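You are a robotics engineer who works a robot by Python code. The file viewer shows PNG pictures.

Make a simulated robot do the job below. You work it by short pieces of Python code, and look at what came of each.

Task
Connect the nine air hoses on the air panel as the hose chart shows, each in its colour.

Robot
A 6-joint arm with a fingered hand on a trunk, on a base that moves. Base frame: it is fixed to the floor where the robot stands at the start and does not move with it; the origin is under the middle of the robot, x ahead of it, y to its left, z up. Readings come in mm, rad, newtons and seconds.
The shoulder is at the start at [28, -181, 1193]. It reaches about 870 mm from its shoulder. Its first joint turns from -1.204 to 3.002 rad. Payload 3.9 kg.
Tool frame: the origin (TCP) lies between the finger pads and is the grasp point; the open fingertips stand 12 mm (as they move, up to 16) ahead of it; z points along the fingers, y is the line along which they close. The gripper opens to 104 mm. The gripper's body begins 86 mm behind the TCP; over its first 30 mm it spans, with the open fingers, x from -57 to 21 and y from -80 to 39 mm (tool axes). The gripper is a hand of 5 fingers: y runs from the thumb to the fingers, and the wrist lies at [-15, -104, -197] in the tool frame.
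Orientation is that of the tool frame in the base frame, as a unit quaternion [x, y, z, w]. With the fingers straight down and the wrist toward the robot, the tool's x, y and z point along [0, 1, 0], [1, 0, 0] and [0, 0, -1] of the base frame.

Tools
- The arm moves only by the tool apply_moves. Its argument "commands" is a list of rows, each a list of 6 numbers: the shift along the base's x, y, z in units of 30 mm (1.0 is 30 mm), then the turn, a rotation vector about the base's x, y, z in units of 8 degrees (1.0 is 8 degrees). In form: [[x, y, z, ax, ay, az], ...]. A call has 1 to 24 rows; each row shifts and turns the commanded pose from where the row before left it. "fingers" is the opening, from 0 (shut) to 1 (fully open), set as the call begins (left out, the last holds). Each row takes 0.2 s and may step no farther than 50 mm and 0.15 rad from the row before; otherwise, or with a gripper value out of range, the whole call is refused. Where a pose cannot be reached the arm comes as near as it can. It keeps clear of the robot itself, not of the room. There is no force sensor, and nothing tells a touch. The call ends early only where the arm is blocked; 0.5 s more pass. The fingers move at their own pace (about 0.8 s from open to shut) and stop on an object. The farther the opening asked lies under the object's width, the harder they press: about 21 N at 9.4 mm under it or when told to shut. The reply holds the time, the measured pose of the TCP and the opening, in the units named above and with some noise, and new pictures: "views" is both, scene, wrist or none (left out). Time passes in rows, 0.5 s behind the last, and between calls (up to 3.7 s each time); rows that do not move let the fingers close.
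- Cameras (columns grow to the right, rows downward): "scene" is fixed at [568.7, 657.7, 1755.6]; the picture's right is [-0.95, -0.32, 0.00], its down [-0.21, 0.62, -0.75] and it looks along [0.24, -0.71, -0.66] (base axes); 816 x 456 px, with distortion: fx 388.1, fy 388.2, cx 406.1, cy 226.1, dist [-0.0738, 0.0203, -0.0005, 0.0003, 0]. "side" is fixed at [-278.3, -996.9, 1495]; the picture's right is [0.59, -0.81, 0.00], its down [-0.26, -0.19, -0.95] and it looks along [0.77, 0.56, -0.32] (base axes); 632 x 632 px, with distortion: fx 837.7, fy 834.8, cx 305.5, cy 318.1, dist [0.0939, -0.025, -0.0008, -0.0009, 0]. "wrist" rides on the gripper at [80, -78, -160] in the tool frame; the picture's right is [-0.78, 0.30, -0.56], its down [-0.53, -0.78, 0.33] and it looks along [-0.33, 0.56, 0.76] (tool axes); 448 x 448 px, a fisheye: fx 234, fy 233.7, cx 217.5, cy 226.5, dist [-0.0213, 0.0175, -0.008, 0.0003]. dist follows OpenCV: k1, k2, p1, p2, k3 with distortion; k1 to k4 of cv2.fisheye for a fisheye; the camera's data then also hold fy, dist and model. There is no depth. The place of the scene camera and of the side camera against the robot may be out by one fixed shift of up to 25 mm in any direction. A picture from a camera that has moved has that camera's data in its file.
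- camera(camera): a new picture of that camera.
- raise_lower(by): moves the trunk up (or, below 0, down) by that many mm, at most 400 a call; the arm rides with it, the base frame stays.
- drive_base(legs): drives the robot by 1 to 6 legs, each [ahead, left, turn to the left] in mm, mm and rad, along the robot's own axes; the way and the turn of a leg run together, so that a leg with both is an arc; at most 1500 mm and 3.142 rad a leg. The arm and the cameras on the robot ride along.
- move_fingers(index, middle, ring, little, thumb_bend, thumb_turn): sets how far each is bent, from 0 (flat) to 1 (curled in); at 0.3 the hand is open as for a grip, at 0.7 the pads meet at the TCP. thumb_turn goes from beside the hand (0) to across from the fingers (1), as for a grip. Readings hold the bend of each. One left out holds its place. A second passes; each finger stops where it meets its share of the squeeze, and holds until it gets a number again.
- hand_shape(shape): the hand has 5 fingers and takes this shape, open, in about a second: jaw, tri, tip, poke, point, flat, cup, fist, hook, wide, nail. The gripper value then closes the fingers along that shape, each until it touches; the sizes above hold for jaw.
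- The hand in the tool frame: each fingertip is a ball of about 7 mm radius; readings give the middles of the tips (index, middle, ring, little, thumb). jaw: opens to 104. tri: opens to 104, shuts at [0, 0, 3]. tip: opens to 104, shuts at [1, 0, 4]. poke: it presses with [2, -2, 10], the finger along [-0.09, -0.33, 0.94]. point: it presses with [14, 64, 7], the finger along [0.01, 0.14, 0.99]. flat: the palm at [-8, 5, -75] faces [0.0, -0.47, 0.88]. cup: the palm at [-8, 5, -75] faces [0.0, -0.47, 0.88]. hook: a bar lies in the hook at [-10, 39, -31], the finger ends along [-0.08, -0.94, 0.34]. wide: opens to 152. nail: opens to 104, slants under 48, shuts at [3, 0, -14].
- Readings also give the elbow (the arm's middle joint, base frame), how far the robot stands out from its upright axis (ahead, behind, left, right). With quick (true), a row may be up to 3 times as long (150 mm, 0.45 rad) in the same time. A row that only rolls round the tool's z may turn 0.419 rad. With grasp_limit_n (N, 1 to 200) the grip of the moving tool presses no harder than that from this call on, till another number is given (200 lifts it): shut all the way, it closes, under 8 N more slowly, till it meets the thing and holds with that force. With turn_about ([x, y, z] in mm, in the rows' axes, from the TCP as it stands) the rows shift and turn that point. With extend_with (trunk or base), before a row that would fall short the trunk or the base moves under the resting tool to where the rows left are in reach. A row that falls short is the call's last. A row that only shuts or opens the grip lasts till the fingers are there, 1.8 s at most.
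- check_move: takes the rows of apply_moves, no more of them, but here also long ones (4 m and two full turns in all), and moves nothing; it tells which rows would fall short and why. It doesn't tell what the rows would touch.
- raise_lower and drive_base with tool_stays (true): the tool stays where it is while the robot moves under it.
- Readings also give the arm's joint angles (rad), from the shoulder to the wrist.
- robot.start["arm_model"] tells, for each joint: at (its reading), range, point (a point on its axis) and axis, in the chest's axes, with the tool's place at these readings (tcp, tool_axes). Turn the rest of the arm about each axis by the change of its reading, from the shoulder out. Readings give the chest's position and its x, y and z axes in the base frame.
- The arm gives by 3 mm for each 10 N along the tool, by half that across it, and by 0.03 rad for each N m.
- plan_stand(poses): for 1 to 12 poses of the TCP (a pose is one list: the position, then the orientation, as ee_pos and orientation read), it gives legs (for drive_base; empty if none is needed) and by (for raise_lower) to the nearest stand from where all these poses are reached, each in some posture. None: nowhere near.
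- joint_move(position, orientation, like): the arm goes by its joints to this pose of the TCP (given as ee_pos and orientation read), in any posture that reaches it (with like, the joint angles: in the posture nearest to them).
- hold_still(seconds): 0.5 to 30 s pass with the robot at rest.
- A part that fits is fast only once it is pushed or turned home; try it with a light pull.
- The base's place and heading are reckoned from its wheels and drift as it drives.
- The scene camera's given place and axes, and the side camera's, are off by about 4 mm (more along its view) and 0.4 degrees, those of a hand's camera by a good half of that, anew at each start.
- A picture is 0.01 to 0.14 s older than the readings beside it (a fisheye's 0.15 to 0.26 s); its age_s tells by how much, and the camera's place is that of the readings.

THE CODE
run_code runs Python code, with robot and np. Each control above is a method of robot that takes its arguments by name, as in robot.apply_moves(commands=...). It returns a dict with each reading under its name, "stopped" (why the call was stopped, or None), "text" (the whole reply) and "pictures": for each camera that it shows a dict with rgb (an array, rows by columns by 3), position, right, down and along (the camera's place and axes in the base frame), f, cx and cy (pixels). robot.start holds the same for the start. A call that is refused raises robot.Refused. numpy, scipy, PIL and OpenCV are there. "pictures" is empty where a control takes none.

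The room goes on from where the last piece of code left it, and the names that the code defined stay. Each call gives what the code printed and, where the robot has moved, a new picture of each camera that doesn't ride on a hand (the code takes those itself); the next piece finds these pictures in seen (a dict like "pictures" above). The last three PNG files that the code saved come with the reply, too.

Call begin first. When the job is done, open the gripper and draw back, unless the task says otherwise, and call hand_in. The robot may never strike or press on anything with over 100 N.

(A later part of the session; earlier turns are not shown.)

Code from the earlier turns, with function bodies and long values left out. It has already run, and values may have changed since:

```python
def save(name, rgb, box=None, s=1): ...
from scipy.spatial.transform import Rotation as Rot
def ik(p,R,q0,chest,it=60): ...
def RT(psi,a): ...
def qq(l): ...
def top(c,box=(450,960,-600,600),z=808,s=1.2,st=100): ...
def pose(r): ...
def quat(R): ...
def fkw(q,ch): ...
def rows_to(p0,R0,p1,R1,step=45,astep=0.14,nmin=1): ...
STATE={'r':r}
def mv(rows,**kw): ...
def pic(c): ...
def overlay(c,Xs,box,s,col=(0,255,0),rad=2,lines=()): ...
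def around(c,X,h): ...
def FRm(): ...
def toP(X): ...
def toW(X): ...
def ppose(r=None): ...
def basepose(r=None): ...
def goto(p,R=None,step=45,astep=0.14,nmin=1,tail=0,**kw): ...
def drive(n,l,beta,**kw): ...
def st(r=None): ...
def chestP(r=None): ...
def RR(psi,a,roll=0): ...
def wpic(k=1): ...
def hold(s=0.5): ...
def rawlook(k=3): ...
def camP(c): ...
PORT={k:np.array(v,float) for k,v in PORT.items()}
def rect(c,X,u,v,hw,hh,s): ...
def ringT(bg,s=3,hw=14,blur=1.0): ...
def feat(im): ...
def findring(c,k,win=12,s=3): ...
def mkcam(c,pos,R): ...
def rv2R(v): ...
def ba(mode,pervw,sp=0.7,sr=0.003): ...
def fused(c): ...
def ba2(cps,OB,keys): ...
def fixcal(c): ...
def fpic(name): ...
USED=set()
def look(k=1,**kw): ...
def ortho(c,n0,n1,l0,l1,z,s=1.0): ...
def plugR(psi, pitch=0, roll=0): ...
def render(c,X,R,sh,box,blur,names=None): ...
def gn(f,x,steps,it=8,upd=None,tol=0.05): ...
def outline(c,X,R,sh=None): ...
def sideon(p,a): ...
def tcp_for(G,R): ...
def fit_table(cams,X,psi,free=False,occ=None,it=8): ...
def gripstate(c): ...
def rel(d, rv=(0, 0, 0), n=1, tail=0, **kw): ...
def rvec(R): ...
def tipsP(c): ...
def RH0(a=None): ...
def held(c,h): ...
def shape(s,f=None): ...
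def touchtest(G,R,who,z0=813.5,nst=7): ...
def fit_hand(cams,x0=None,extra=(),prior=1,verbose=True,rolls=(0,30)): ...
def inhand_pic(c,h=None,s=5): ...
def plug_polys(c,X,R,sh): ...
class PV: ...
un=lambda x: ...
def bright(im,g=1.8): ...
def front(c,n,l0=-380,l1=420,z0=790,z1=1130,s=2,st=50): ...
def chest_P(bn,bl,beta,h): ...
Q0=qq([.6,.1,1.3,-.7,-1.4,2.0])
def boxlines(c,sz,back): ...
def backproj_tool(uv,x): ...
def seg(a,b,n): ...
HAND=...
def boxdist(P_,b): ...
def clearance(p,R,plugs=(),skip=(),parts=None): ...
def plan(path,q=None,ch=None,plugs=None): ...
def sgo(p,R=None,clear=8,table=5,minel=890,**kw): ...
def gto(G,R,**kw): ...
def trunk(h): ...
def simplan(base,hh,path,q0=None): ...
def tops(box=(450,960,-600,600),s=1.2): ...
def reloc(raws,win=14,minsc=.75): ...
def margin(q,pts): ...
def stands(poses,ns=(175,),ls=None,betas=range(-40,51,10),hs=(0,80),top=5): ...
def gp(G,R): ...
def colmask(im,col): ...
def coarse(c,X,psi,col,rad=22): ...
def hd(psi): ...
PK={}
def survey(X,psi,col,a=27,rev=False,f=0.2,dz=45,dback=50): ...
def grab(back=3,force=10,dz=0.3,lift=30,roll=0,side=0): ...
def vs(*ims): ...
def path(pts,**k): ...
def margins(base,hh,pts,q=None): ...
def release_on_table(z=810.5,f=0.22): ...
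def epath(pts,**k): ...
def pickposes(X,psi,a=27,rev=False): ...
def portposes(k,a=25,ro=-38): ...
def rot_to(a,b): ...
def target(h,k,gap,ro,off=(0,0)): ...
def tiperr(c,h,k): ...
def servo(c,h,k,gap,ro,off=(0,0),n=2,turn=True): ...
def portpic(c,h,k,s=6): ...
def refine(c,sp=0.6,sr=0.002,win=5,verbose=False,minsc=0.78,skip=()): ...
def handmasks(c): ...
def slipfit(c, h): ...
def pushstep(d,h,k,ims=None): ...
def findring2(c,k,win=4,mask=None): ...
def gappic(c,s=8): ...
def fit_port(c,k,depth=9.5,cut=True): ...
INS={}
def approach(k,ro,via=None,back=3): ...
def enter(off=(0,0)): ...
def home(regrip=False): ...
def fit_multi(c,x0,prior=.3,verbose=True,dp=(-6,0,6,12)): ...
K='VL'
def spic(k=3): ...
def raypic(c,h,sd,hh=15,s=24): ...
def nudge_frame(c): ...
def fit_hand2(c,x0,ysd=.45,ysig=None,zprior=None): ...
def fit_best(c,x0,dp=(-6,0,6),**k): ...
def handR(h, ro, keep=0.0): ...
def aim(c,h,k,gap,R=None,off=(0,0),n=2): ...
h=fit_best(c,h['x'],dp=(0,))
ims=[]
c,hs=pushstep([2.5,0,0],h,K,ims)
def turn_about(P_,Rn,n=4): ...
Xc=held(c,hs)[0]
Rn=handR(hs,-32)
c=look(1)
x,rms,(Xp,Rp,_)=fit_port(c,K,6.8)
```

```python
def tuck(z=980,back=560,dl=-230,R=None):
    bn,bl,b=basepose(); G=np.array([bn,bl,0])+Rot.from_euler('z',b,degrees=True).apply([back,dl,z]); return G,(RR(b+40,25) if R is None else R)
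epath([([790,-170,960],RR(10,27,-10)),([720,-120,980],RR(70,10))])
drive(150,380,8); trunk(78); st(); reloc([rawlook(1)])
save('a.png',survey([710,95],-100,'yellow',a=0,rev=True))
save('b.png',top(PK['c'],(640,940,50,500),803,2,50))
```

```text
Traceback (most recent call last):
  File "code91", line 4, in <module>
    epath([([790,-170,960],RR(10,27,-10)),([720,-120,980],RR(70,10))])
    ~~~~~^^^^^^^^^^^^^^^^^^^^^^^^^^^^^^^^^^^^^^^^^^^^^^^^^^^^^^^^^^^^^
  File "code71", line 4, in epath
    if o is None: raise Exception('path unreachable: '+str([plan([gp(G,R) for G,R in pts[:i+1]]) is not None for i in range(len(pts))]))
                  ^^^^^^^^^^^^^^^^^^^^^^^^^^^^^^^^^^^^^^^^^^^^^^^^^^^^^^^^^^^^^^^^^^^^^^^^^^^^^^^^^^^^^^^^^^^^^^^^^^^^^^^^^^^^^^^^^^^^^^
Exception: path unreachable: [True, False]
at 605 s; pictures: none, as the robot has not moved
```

```python
def ikb(p,R,ch,q0=None):
    best=None
    for q_ in ([] if q0 is None else [q0])+[Q0,qq([.5,.4,1.4,.5,-1.3,.2]),qq([.7,.5,1.3,1.1,-1.5,-1.4])]:
        q,e,pp=ik(p,R,q_,ch,100)
        if e<1 and q[1]<1.25 and q[5]<-.15 and abs(q[4])<2.2: return q,pp
    return None,None
ALLS=np.vstack(list(HAND.values()))
def jpath(q1,ch=None):
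    ch=ch or chestP(); q0=np.array(STATE['r']['joint angles']); N=int(np.abs(q1-q0).max()/.02)+2
    return [fkw(q0+(q1-q0)*s,ch) for s in np.linspace(0,1,N)]
def jgo(G=None,R=None,q1=None,clear=20,minz=835,step=35,astep=.12,**kw):
    ch=chestP()
    if q1 is None:
        q1,_=ikb(*gp(G,R),ch,np.array(STATE['r']['joint angles']))
        if q1 is None: raise Exception('no posture for %s'%np.round(G))
    P_=jpath(q1,ch); cl=min(clearance(p,Rr,USED,skip=('table',))[0] for p,Rr,_ in P_[2::2]+P_[-1:]); low=min(((ALLS[:,:3]@Rr.T+p)[:,2]-ALLS[:,3]).min() for p,Rr,_ in P_); el=min(min(x[2][2][2],x[2][4][2]) for x in P_)
    if cl[0]<clear or low<minz or el<890: raise Exception(f'unsafe transit {cl} {low:.0f} {el:.0f}')
    p0,R0=ppose(); o0=p0-P_[0][0]; rows=[]; lp,lR=p0,R0
    for i,(p,Rr,_) in enumerate(P_):
        p=p+o0*(1-i/(len(P_)-1)); last=i==len(P_)-1
        if last or np.linalg.norm(p-lp)>step-12 or np.linalg.norm(rvec(Rr@lR.T))>astep-.04:
            rows+=rows_to(toW(lp),FRm()@lR,toW(p),FRm()@Rr,45,.14); lp,lR=p,Rr
    while rows:
        r=mv(rows[:24],**kw); rows=rows[24:]
        if r['stopped']: raise Exception('stopped')
    return r
QT=qq([.45,.35,1.85,.1,-1.4,.9])
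print(fkw(QT,chest_P(0,0,0,78))[0],fkw(QT,chest_P(0,0,0,20))[0])
def park():
    p,R=ppose()
    if p[2]<930: sgo([min(p[0],800),p[1],945],R,table=-5,clear=0)
    jgo(q1=QT)
park(); st()
drive(150,380,8); trunk(78); st(); reloc([rawlook(1)])
save('a.png',survey([710,95],-100,'yellow',a=0,rev=True))
save('b.png',top(PK['c'],(640,940,50,500),803,2,50))
```

```text
[ 583.18 -353.74 1030.8 ] [ 583.6  -353.74  956.01]
tcp [837.68  -1.14 971.1 ] w 21.6 q [ 0.47  0.33  1.85  0.09 -1.43  0.9 ] elbow [433.57 -76.08 946.5 ] trunk -324.0
base [148.4 379.4   8.2]
tcp [775.04 118.62 969.2 ] w 21.6 q [ 0.38  0.3   1.75  0.06 -1.27  0.89] elbow [339.28 123.69 985.3 ] trunk -377.0
reloc [ 0.04 -1.83] -0.1 [10] maxres 0.09
reloc [ 0.01 -0.01] -0.0 [10] maxres 0.08
plug [706.01  99.18 806.9 ] -103.2 score 0.98 rms [3.8] | free [705.79  99.33 807.84] -103.2 [0.22 3.29] rings 11
at 617 s; pictures: scene, side, a.png, b.png
```

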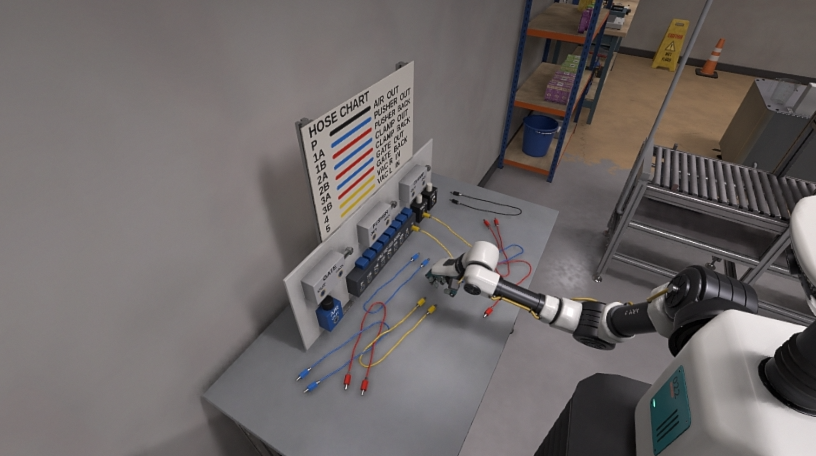

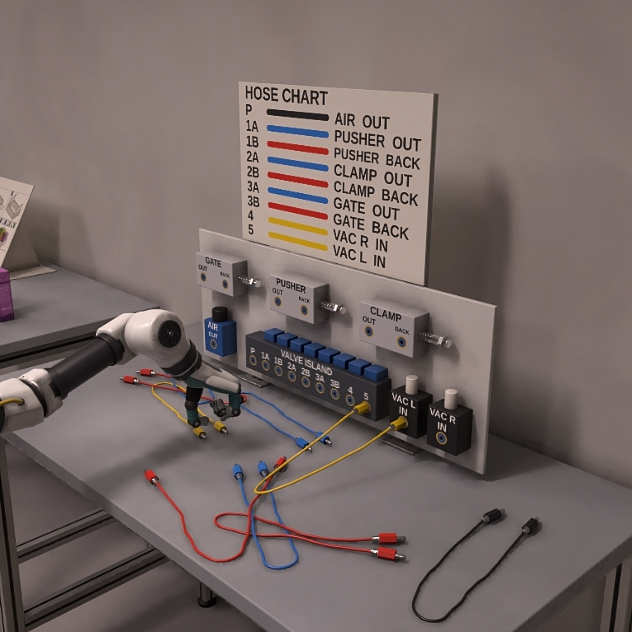

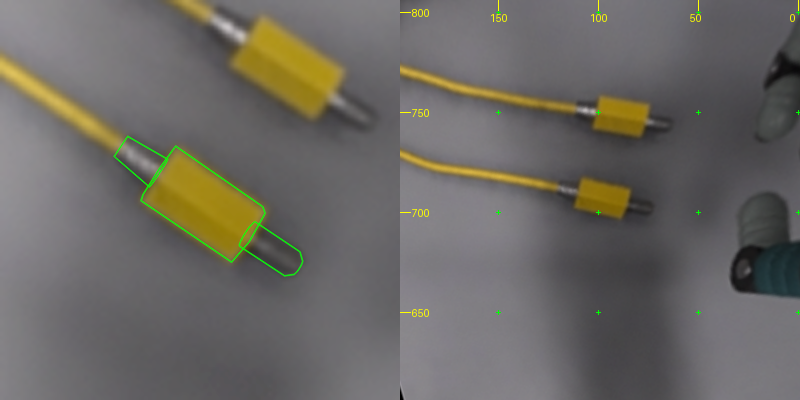

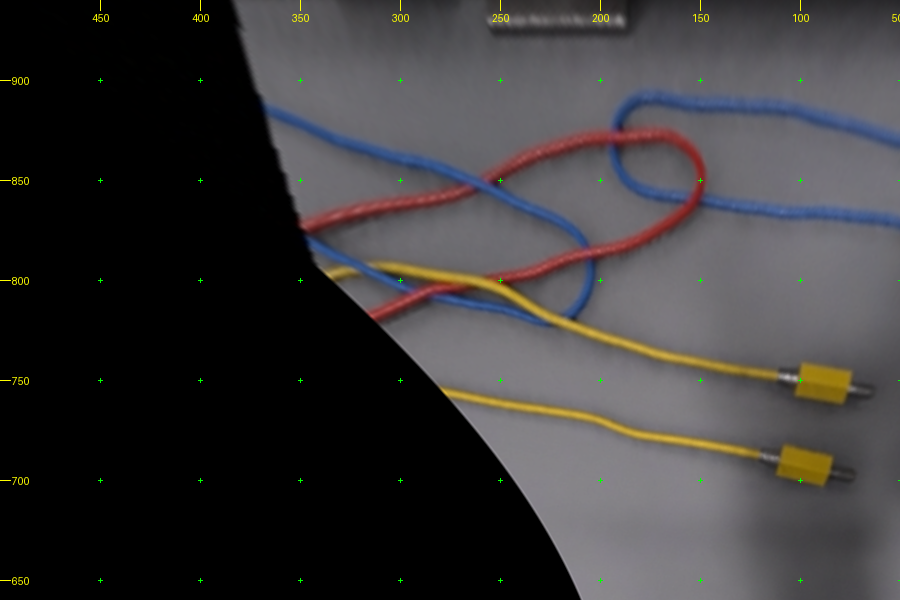

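```python
im=grab(back=2,force=10)
path([([720,150,950],RR(100,-15)),([720,200,1130],RR(135,-40))],step=10); st()
```

```text
tips before [[ -1.33  17.16  -0.22]
 [ -0.37 -19.24   2.09]] after [ -2.75  10.38   1.48  -1.81 -15.11   2.88] w 11.1
width 11.0
tcp [ 729.52  192.94 1120.3 ] w 7.8 q [ 0.65 -0.03  2.04 -0.08 -1.76 -0.93] elbow [ 403.65  245.16 1025.7 ] trunk -377.0
at 634 s; pictures: scene, side
```

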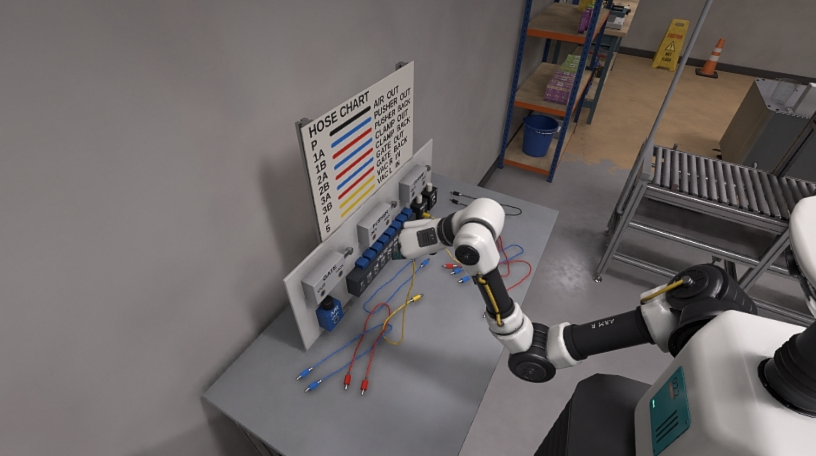

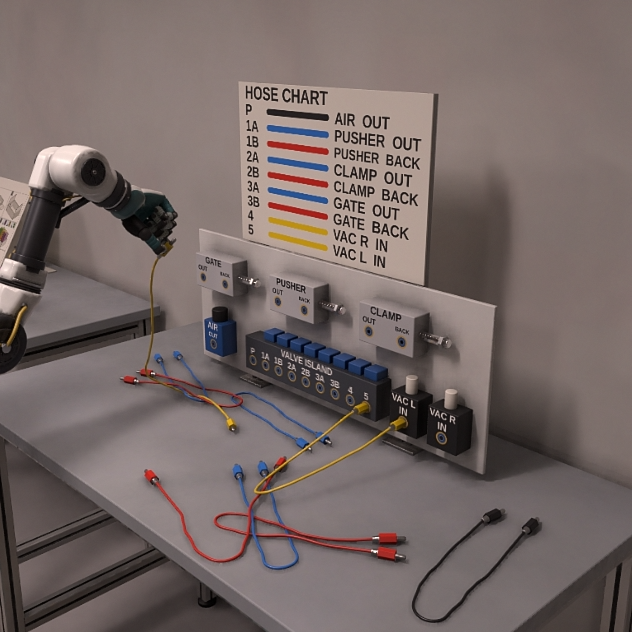

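```python
path([([715,180,1280],RR(160,-55)),([720,150,1415],RR(180,-70))],step=10); hold(2); st()
LAY=[([800,-310,1410],RR(180,-70)),([800,-310,1360],RR(180,-70)),([680,-320,1190],RR(185,-45)),([670,-350,1000],RR(185,-20)),([785,-385,830],RR(175,-10)),([785,-385,812],RR(175,-10))]
for base in [(172,-140,10),(172,-120,8)]: print(base,margins(base,78,LAY))
```

```text
tcp [ 734.64  148.54 1411.3 ] w 7.8 q [ 1.16  0.67  1.97  1.17 -1.63 -1.21] elbow [ 463.63   35.71 1195.2 ] trunk -377.0
(172, -140, 10) ['1.5[1.2, 0.4, 1.8, 0.9, -1.7, -1.3]', '2.0[1.1, 0.5, 1.9, 0.9, -1.6, -1.3]', '0.4[0.5, 1.0, 2.3, 1.4, -1.3, -0.9]', '1.5[0.3, 0.8, 2.0, 1.4, -1.5, -1.1]', '1.9[0.7, 0.4, 0.9, 1.0, -1.5, -1.6]', '1.7[0.7, 0.4, 0.8, 0.9, -1.4, -1.7]']
(172, -120, 8) ['1.6[1.2, 0.4, 1.8, 0.9, -1.7, -1.3]', '2.0[1.1, 0.5, 1.9, 1.0, -1.6, -1.3]', '0.5[0.5, 1.0, 2.3, 1.5, -1.3, -1.0]', '1.6[0.3, 0.8, 2.0, 1.4, -1.6, -1.2]', '1.5[0.8, 0.4, 0.8, 0.9, -1.5, -1.7]', '1.2[0.8, 0.4, 0.7, 0.9, -1.4, -1.8]']
at 645 s; pictures: scene, side
```

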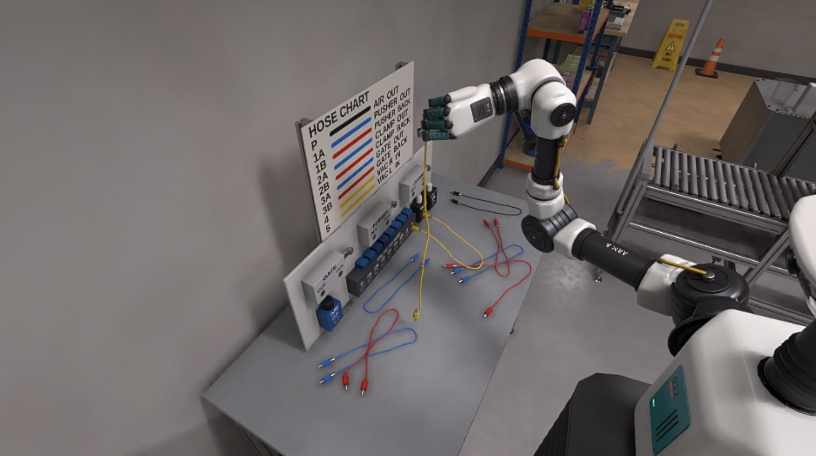

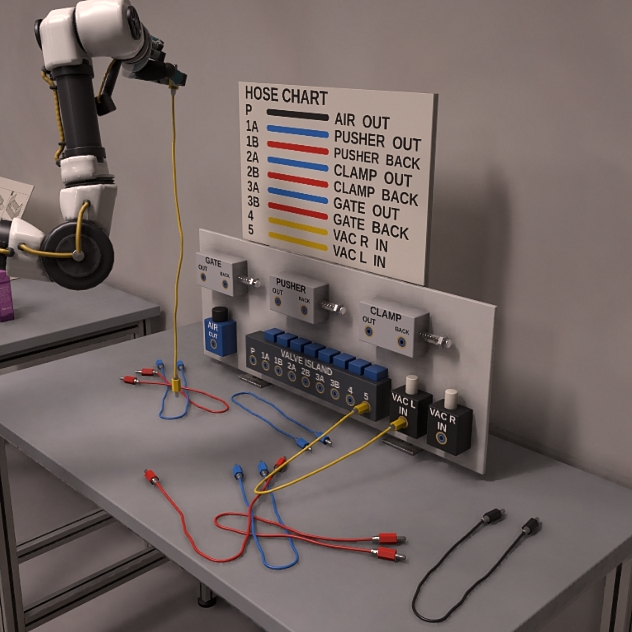

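```python
gto([720,150,1480],RR(180,-80),astep=.06,step=10); drive(168,-140,9); hold(8); st()
path([([790,-320,1475],RR(180,-80))],step=8); hold(4)
```

```text
base [ 158.7 -107.3    9.2]
tcp [ 748.27 -323.42 1480.8 ] w 7.8 q [ 1.3   0.6   1.92  1.1  -1.62 -1.3 ] elbow [ 500.71 -423.76 1223.9 ] trunk -376.0
at 669 s; pictures: scene, side
```

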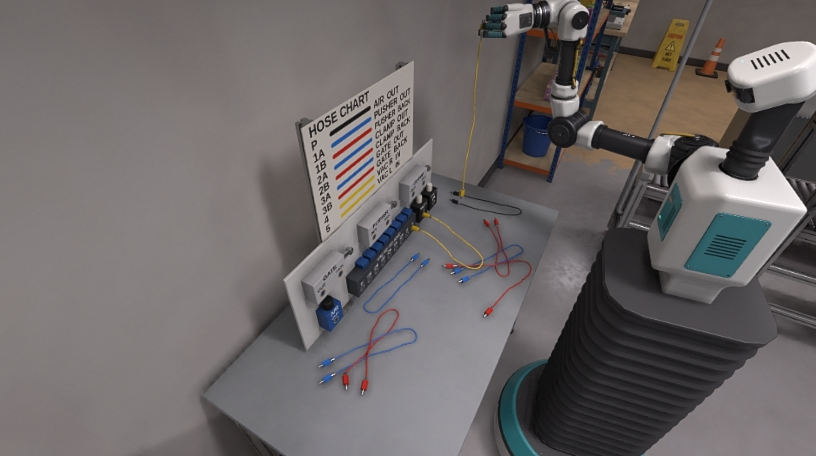

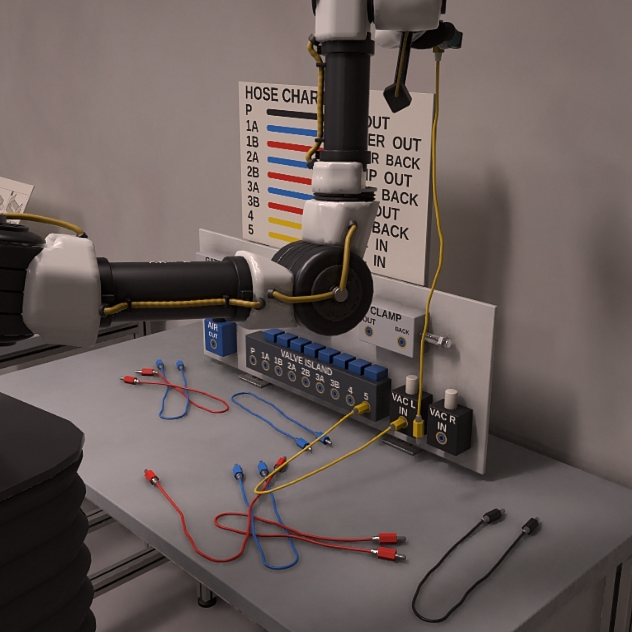

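```python
path([([790,-325,1360],RR(180,-70)),([685,-305,1190],RR(185,-45)),([670,-340,1000],RR(185,-20)),([775,-368,835],RR(172,-10))])
release_on_table(813); st()
park()
save('a.png',tops((450,920,-550,550),1.2))
```

```text
tcp [ 778.55 -370.97  869.6 ] w 22.6 q [ 0.71  0.45  1.08  0.97 -1.57 -1.47] elbow [ 435.31 -391.01 1060.6 ] trunk -376.0
at 694 s; pictures: scene, side, a.png
```

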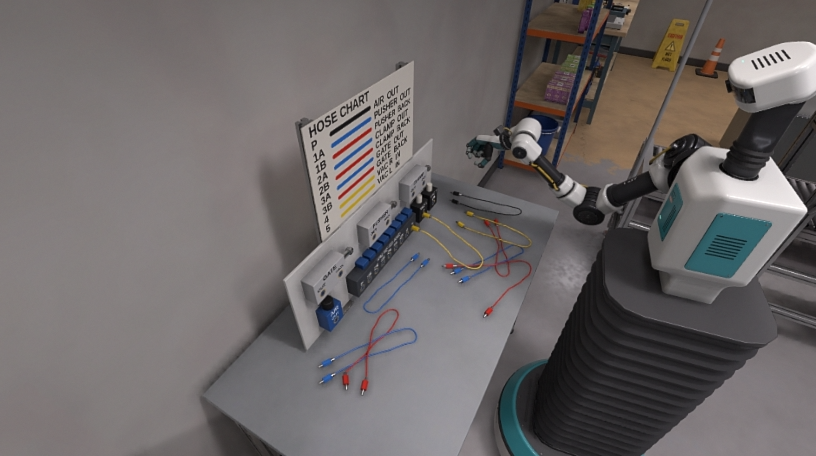

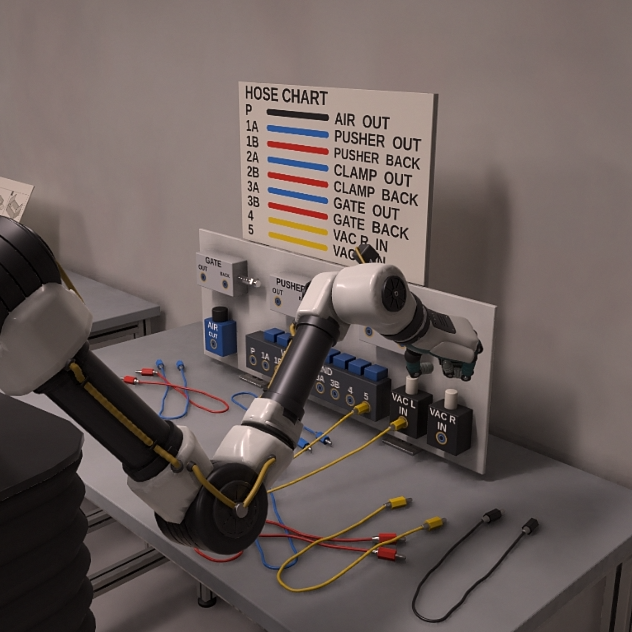

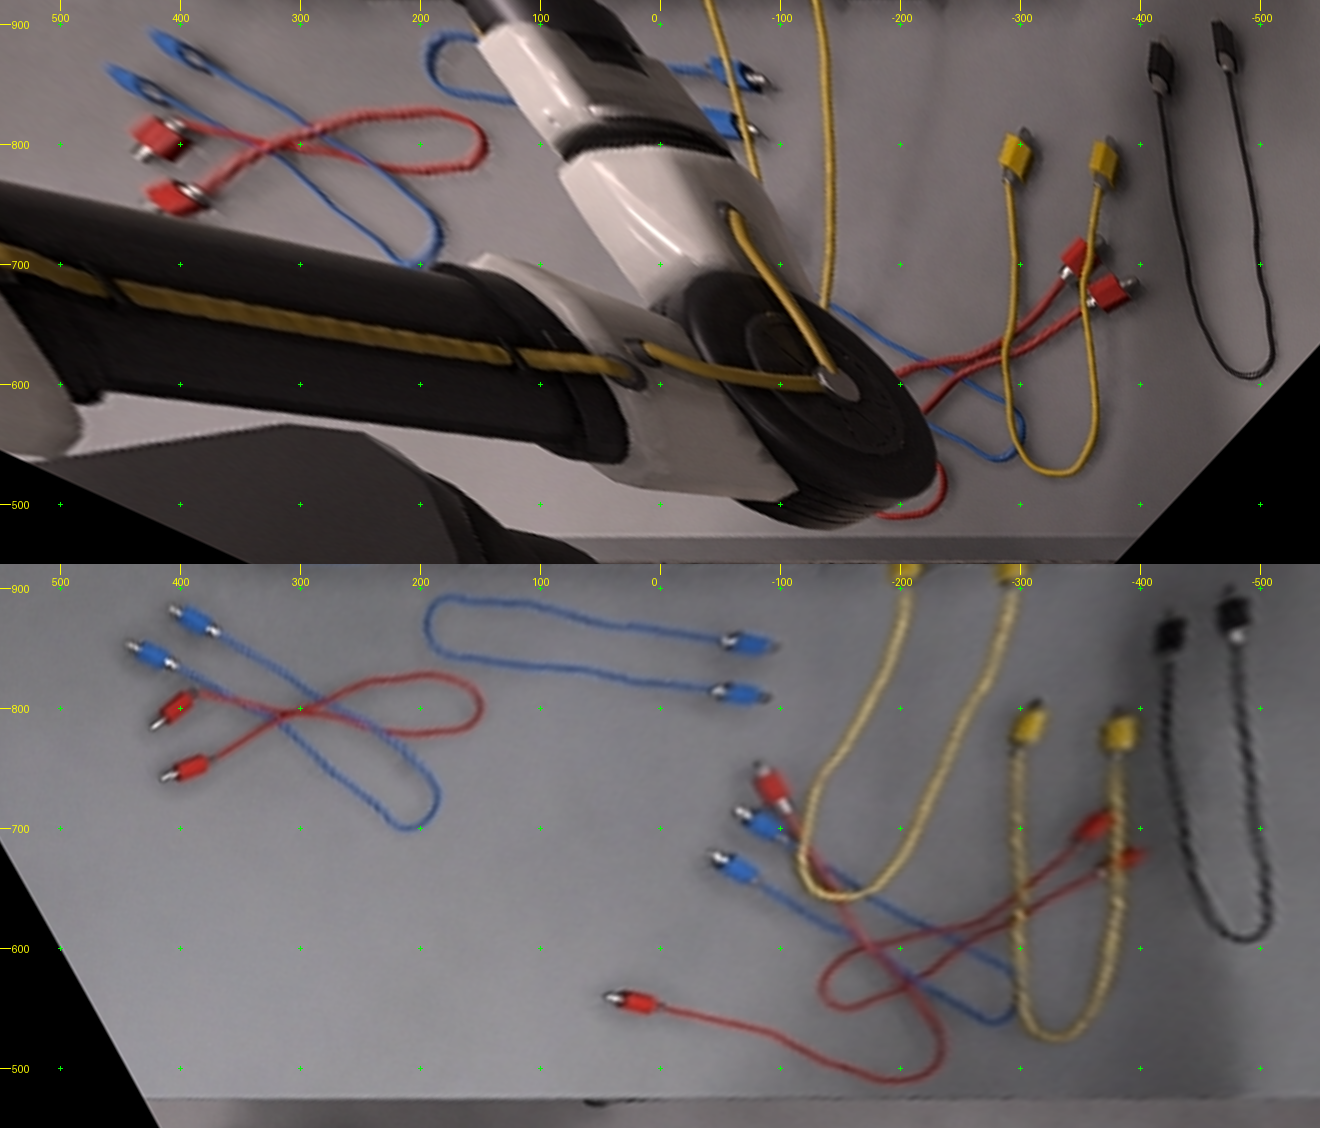

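```python
_drive=drive
def drive(n,l,beta,**kw):
    r=_drive(n,l,beta,**kw); bn,bl,b=basepose()
    if np.hypot(bn-n,bl-l)>14 or abs(b-beta)>2: r=_drive(n,l,beta,**kw)
    return r
LAY=[([600,60,950],RR(70,30)),([640,60,1150],RR(40,55)),([720,40,1410],RR(20,85)),([720,40,1360],RR(20,85)),([600,20,1190],RR(25,55)),([570,50,1040],RR(50,35)),([535,240,835],RR(95,22))]
print(stands(pickposes([555,20],88,20)+[gp(*x) for x in LAY],ns=(0,50,100),hs=(80,),betas=range(-10,21,10),ls=range(200,551,50)))
```

```text
[(np.float64(1.27), 0, 450, 0, 80, [0.3, 0.2, 1.6, 0.6, -1.2, 0.0]), (np.float64(1.25), 100, 500, -10, 80, [0.1, 0.2, 1.8, 0.6, -1.3, -0.1]), (np.float64(1.22), 100, 550, -10, 80, [0.2, 0.3, 1.7, 0.8, -1.3, -0.1]), (np.float64(1.11), 0, 500, 0, 80, [0.3, 0.3, 1.5, 0.7, -1.2, -0.0]), (np.float64(1.05), 50, 500, -10, 80, [0.3, 0.1, 1.6, 0.6, -1.3, -0.1])]
at 694 s; pictures: none, as the robot has not moved
```

```python
jgo(q1=qq([.35,.35,2.05,.1,-1.4,.9])); st()
drive(20,450,0); reloc([rawlook(1)])
im1=survey([555,22],86,'red',a=20); im2=grab(back=2,force=10); save('a.png',vs(im1,im2))
```

```text
tcp [ 756.5  -336.86 1061.8 ] w 22.6 q [ 0.36  0.35  2.05  0.1  -1.41  0.89] elbow [ 353.44 -373.36  987.5 ] trunk -376.0
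base [ 30.6 441.4  -0.5]
reloc [-2.35 -2.54] -0.45 [8] maxres 0.15
reloc [ 0.   -0.01] -0.01 [8] maxres 0.14
plug [554.33  22.83 806.9 ] 78.2 score 0.98 rms [4.8] | free [554.56  22.89 806.34] 78.5 [ 0.66 -3.23] rings 10
tips before [[ -2.55 -18.53   0.23]
 [ -2.92  17.47   1.01]] after [ -2.26 -11.84  -0.5   -2.03  14.17   0.55] w 10.8
width 10.3
at 711 s; pictures: scene, side, a.png
```

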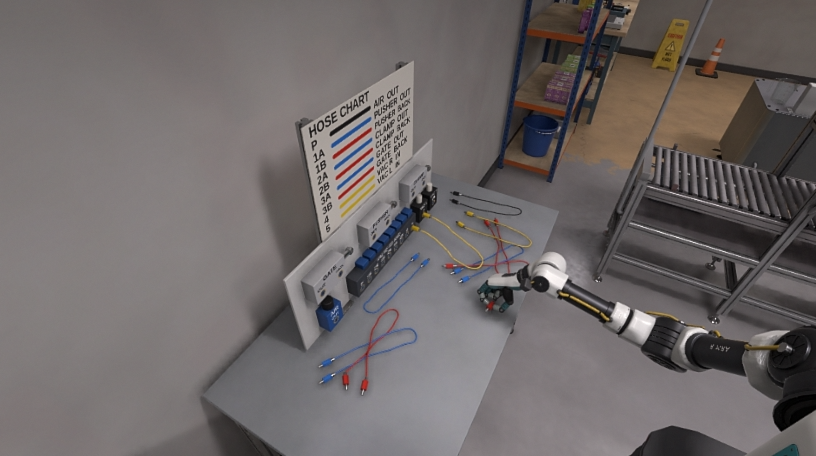

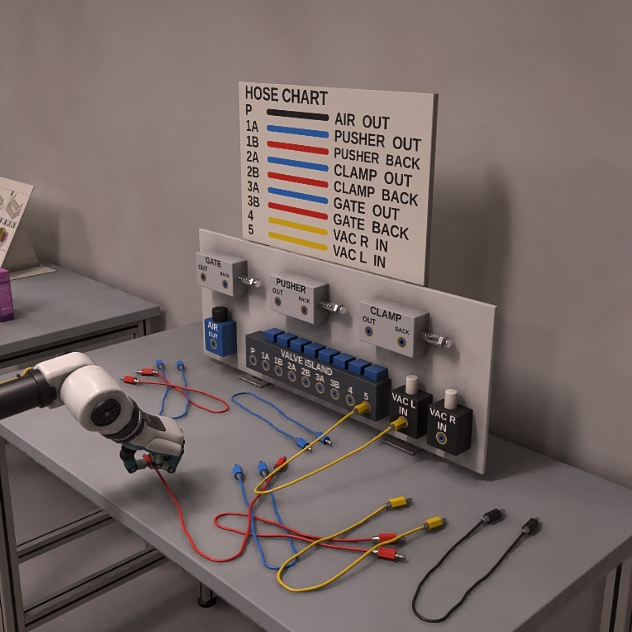

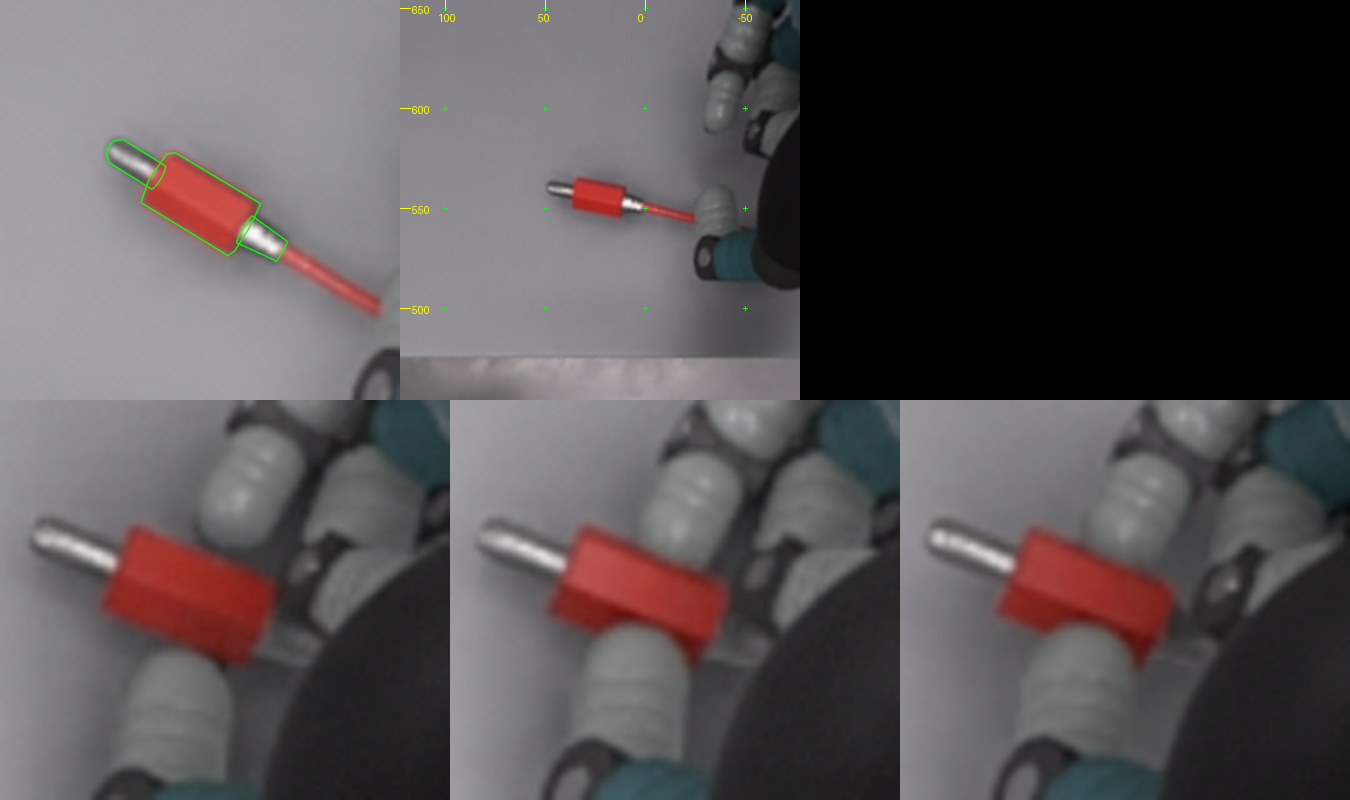

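```python
path([([580,130,950],RR(70,30)),([610,150,1150],RR(40,55)),([640,110,1300],RR(25,75))],step=11)
sd=pic('side'); save('a.png',sd['rgb'],(100,330,450,630),2)
path([([720,60,1420],RR(20,85))],step=9); hold(5); st()
```

```text
tcp [ 733.81   63.62 1420.3 ] w 10.0 q [ 1.18  0.25  1.45 -0.05 -1.11  1.64] elbow [ 346.44  175.89 1169.3 ] trunk -376.0
at 732 s; pictures: scene, side, a.png
```

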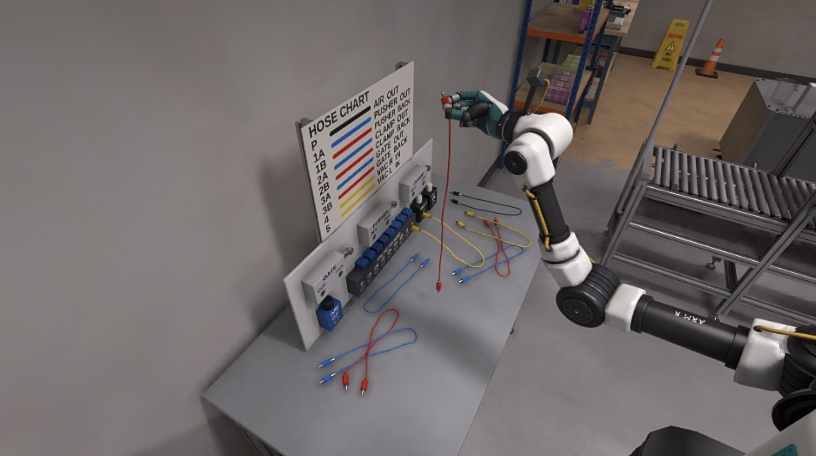

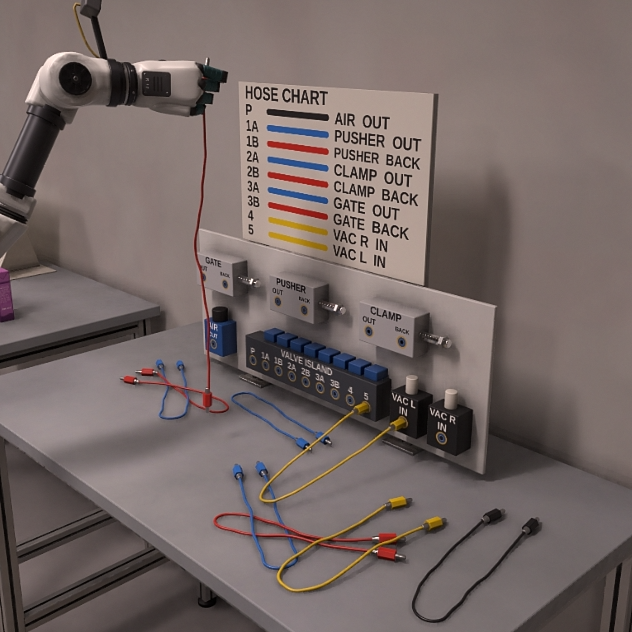

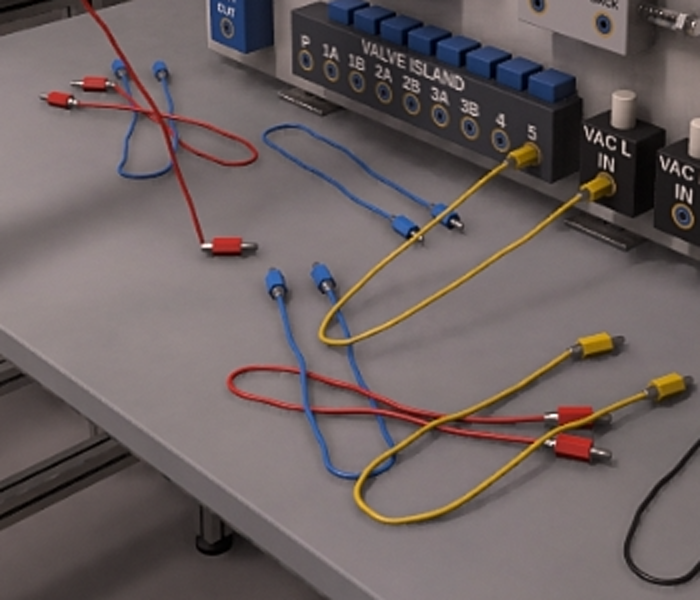

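```python
path([([735,35,1415],RR(20,85)),([735,35,1362],RR(20,85)),([600,15,1200],RR(25,55)),([570,50,1040],RR(50,35)),([540,230,835],RR(95,20))],step=12)
release_on_table(809.5); sgo(ppose()[0]+[-30,60,90]); st()
save('a.png',tops((450,920,-300,550),1.2))
```

```text
tcp [510.34 290.07 953.  ] w 23.5 q [ 0.29 -0.01  2.06  0.33 -1.68  0.16] elbow [158.9  263.04 963.1 ] trunk -376.0
at 759 s; pictures: scene, side, a.png
```

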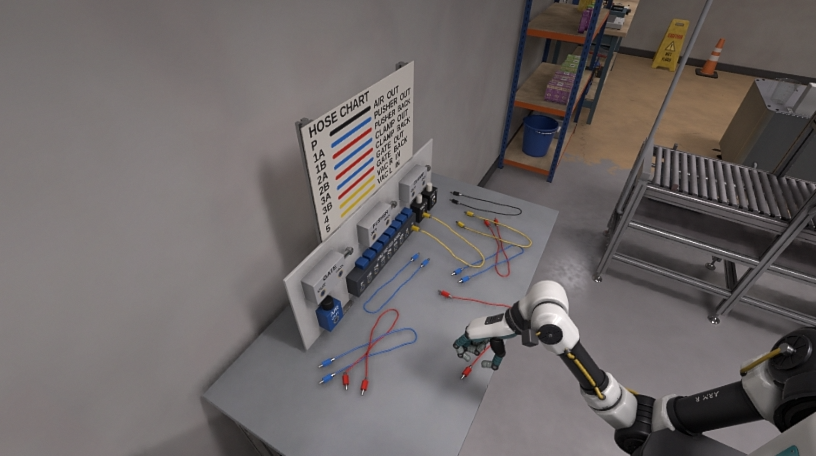

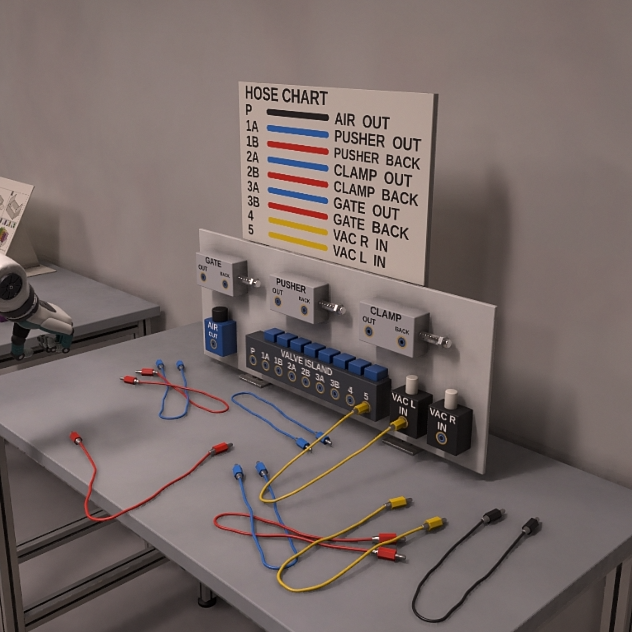

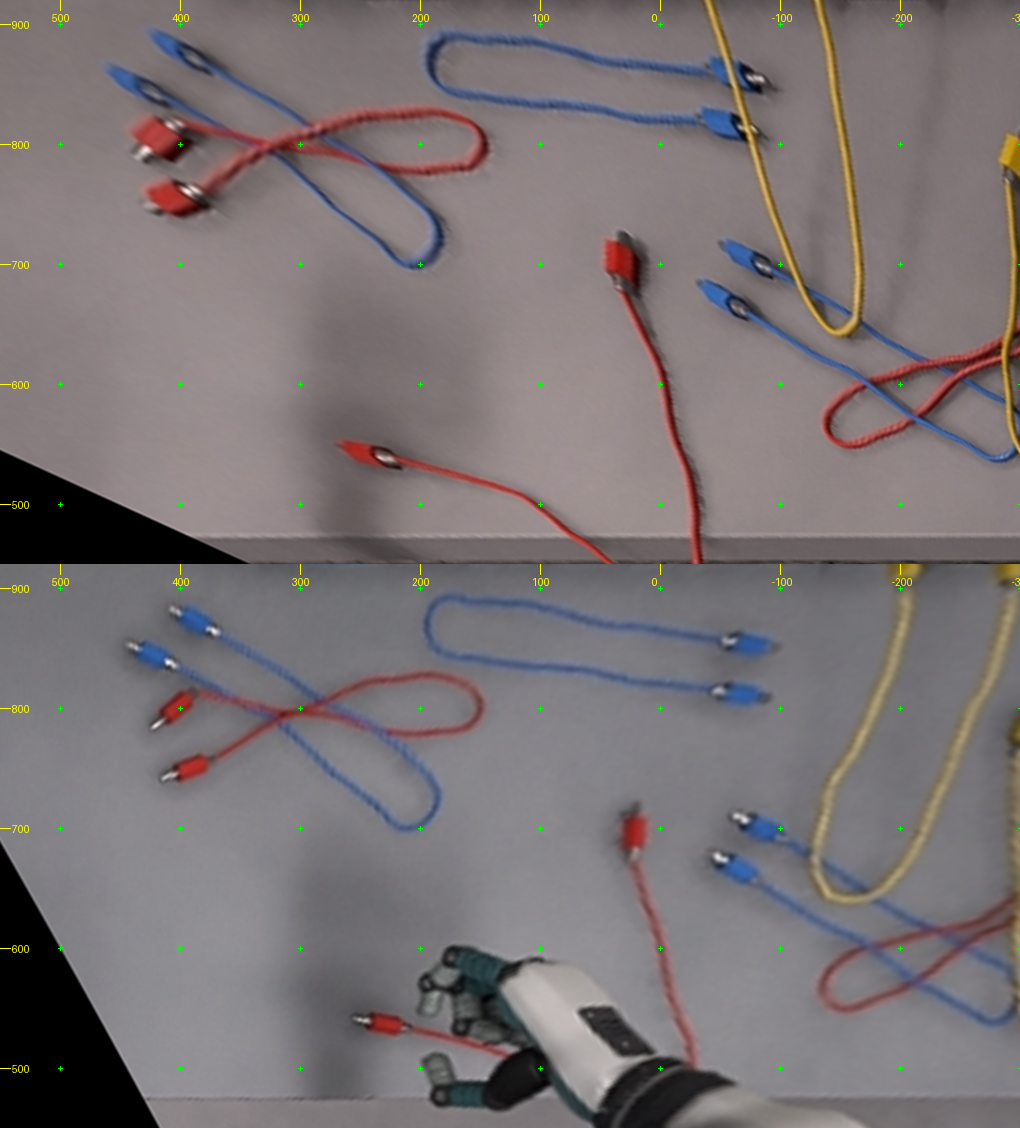

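```python
import inspect
im=tops((450,960,-600,600),1.3)
save('t.png',im)
c=fpic('scene'); save('s.png',c['rgb'],s=2)
st()
```

```text
tcp [510.34 290.07 953.  ] w 23.5 q [ 0.29 -0.01  2.06  0.33 -1.68  0.16] elbow [158.9  263.04 963.1 ] trunk -376.0
at 759 s; pictures: t.png, s.png
```

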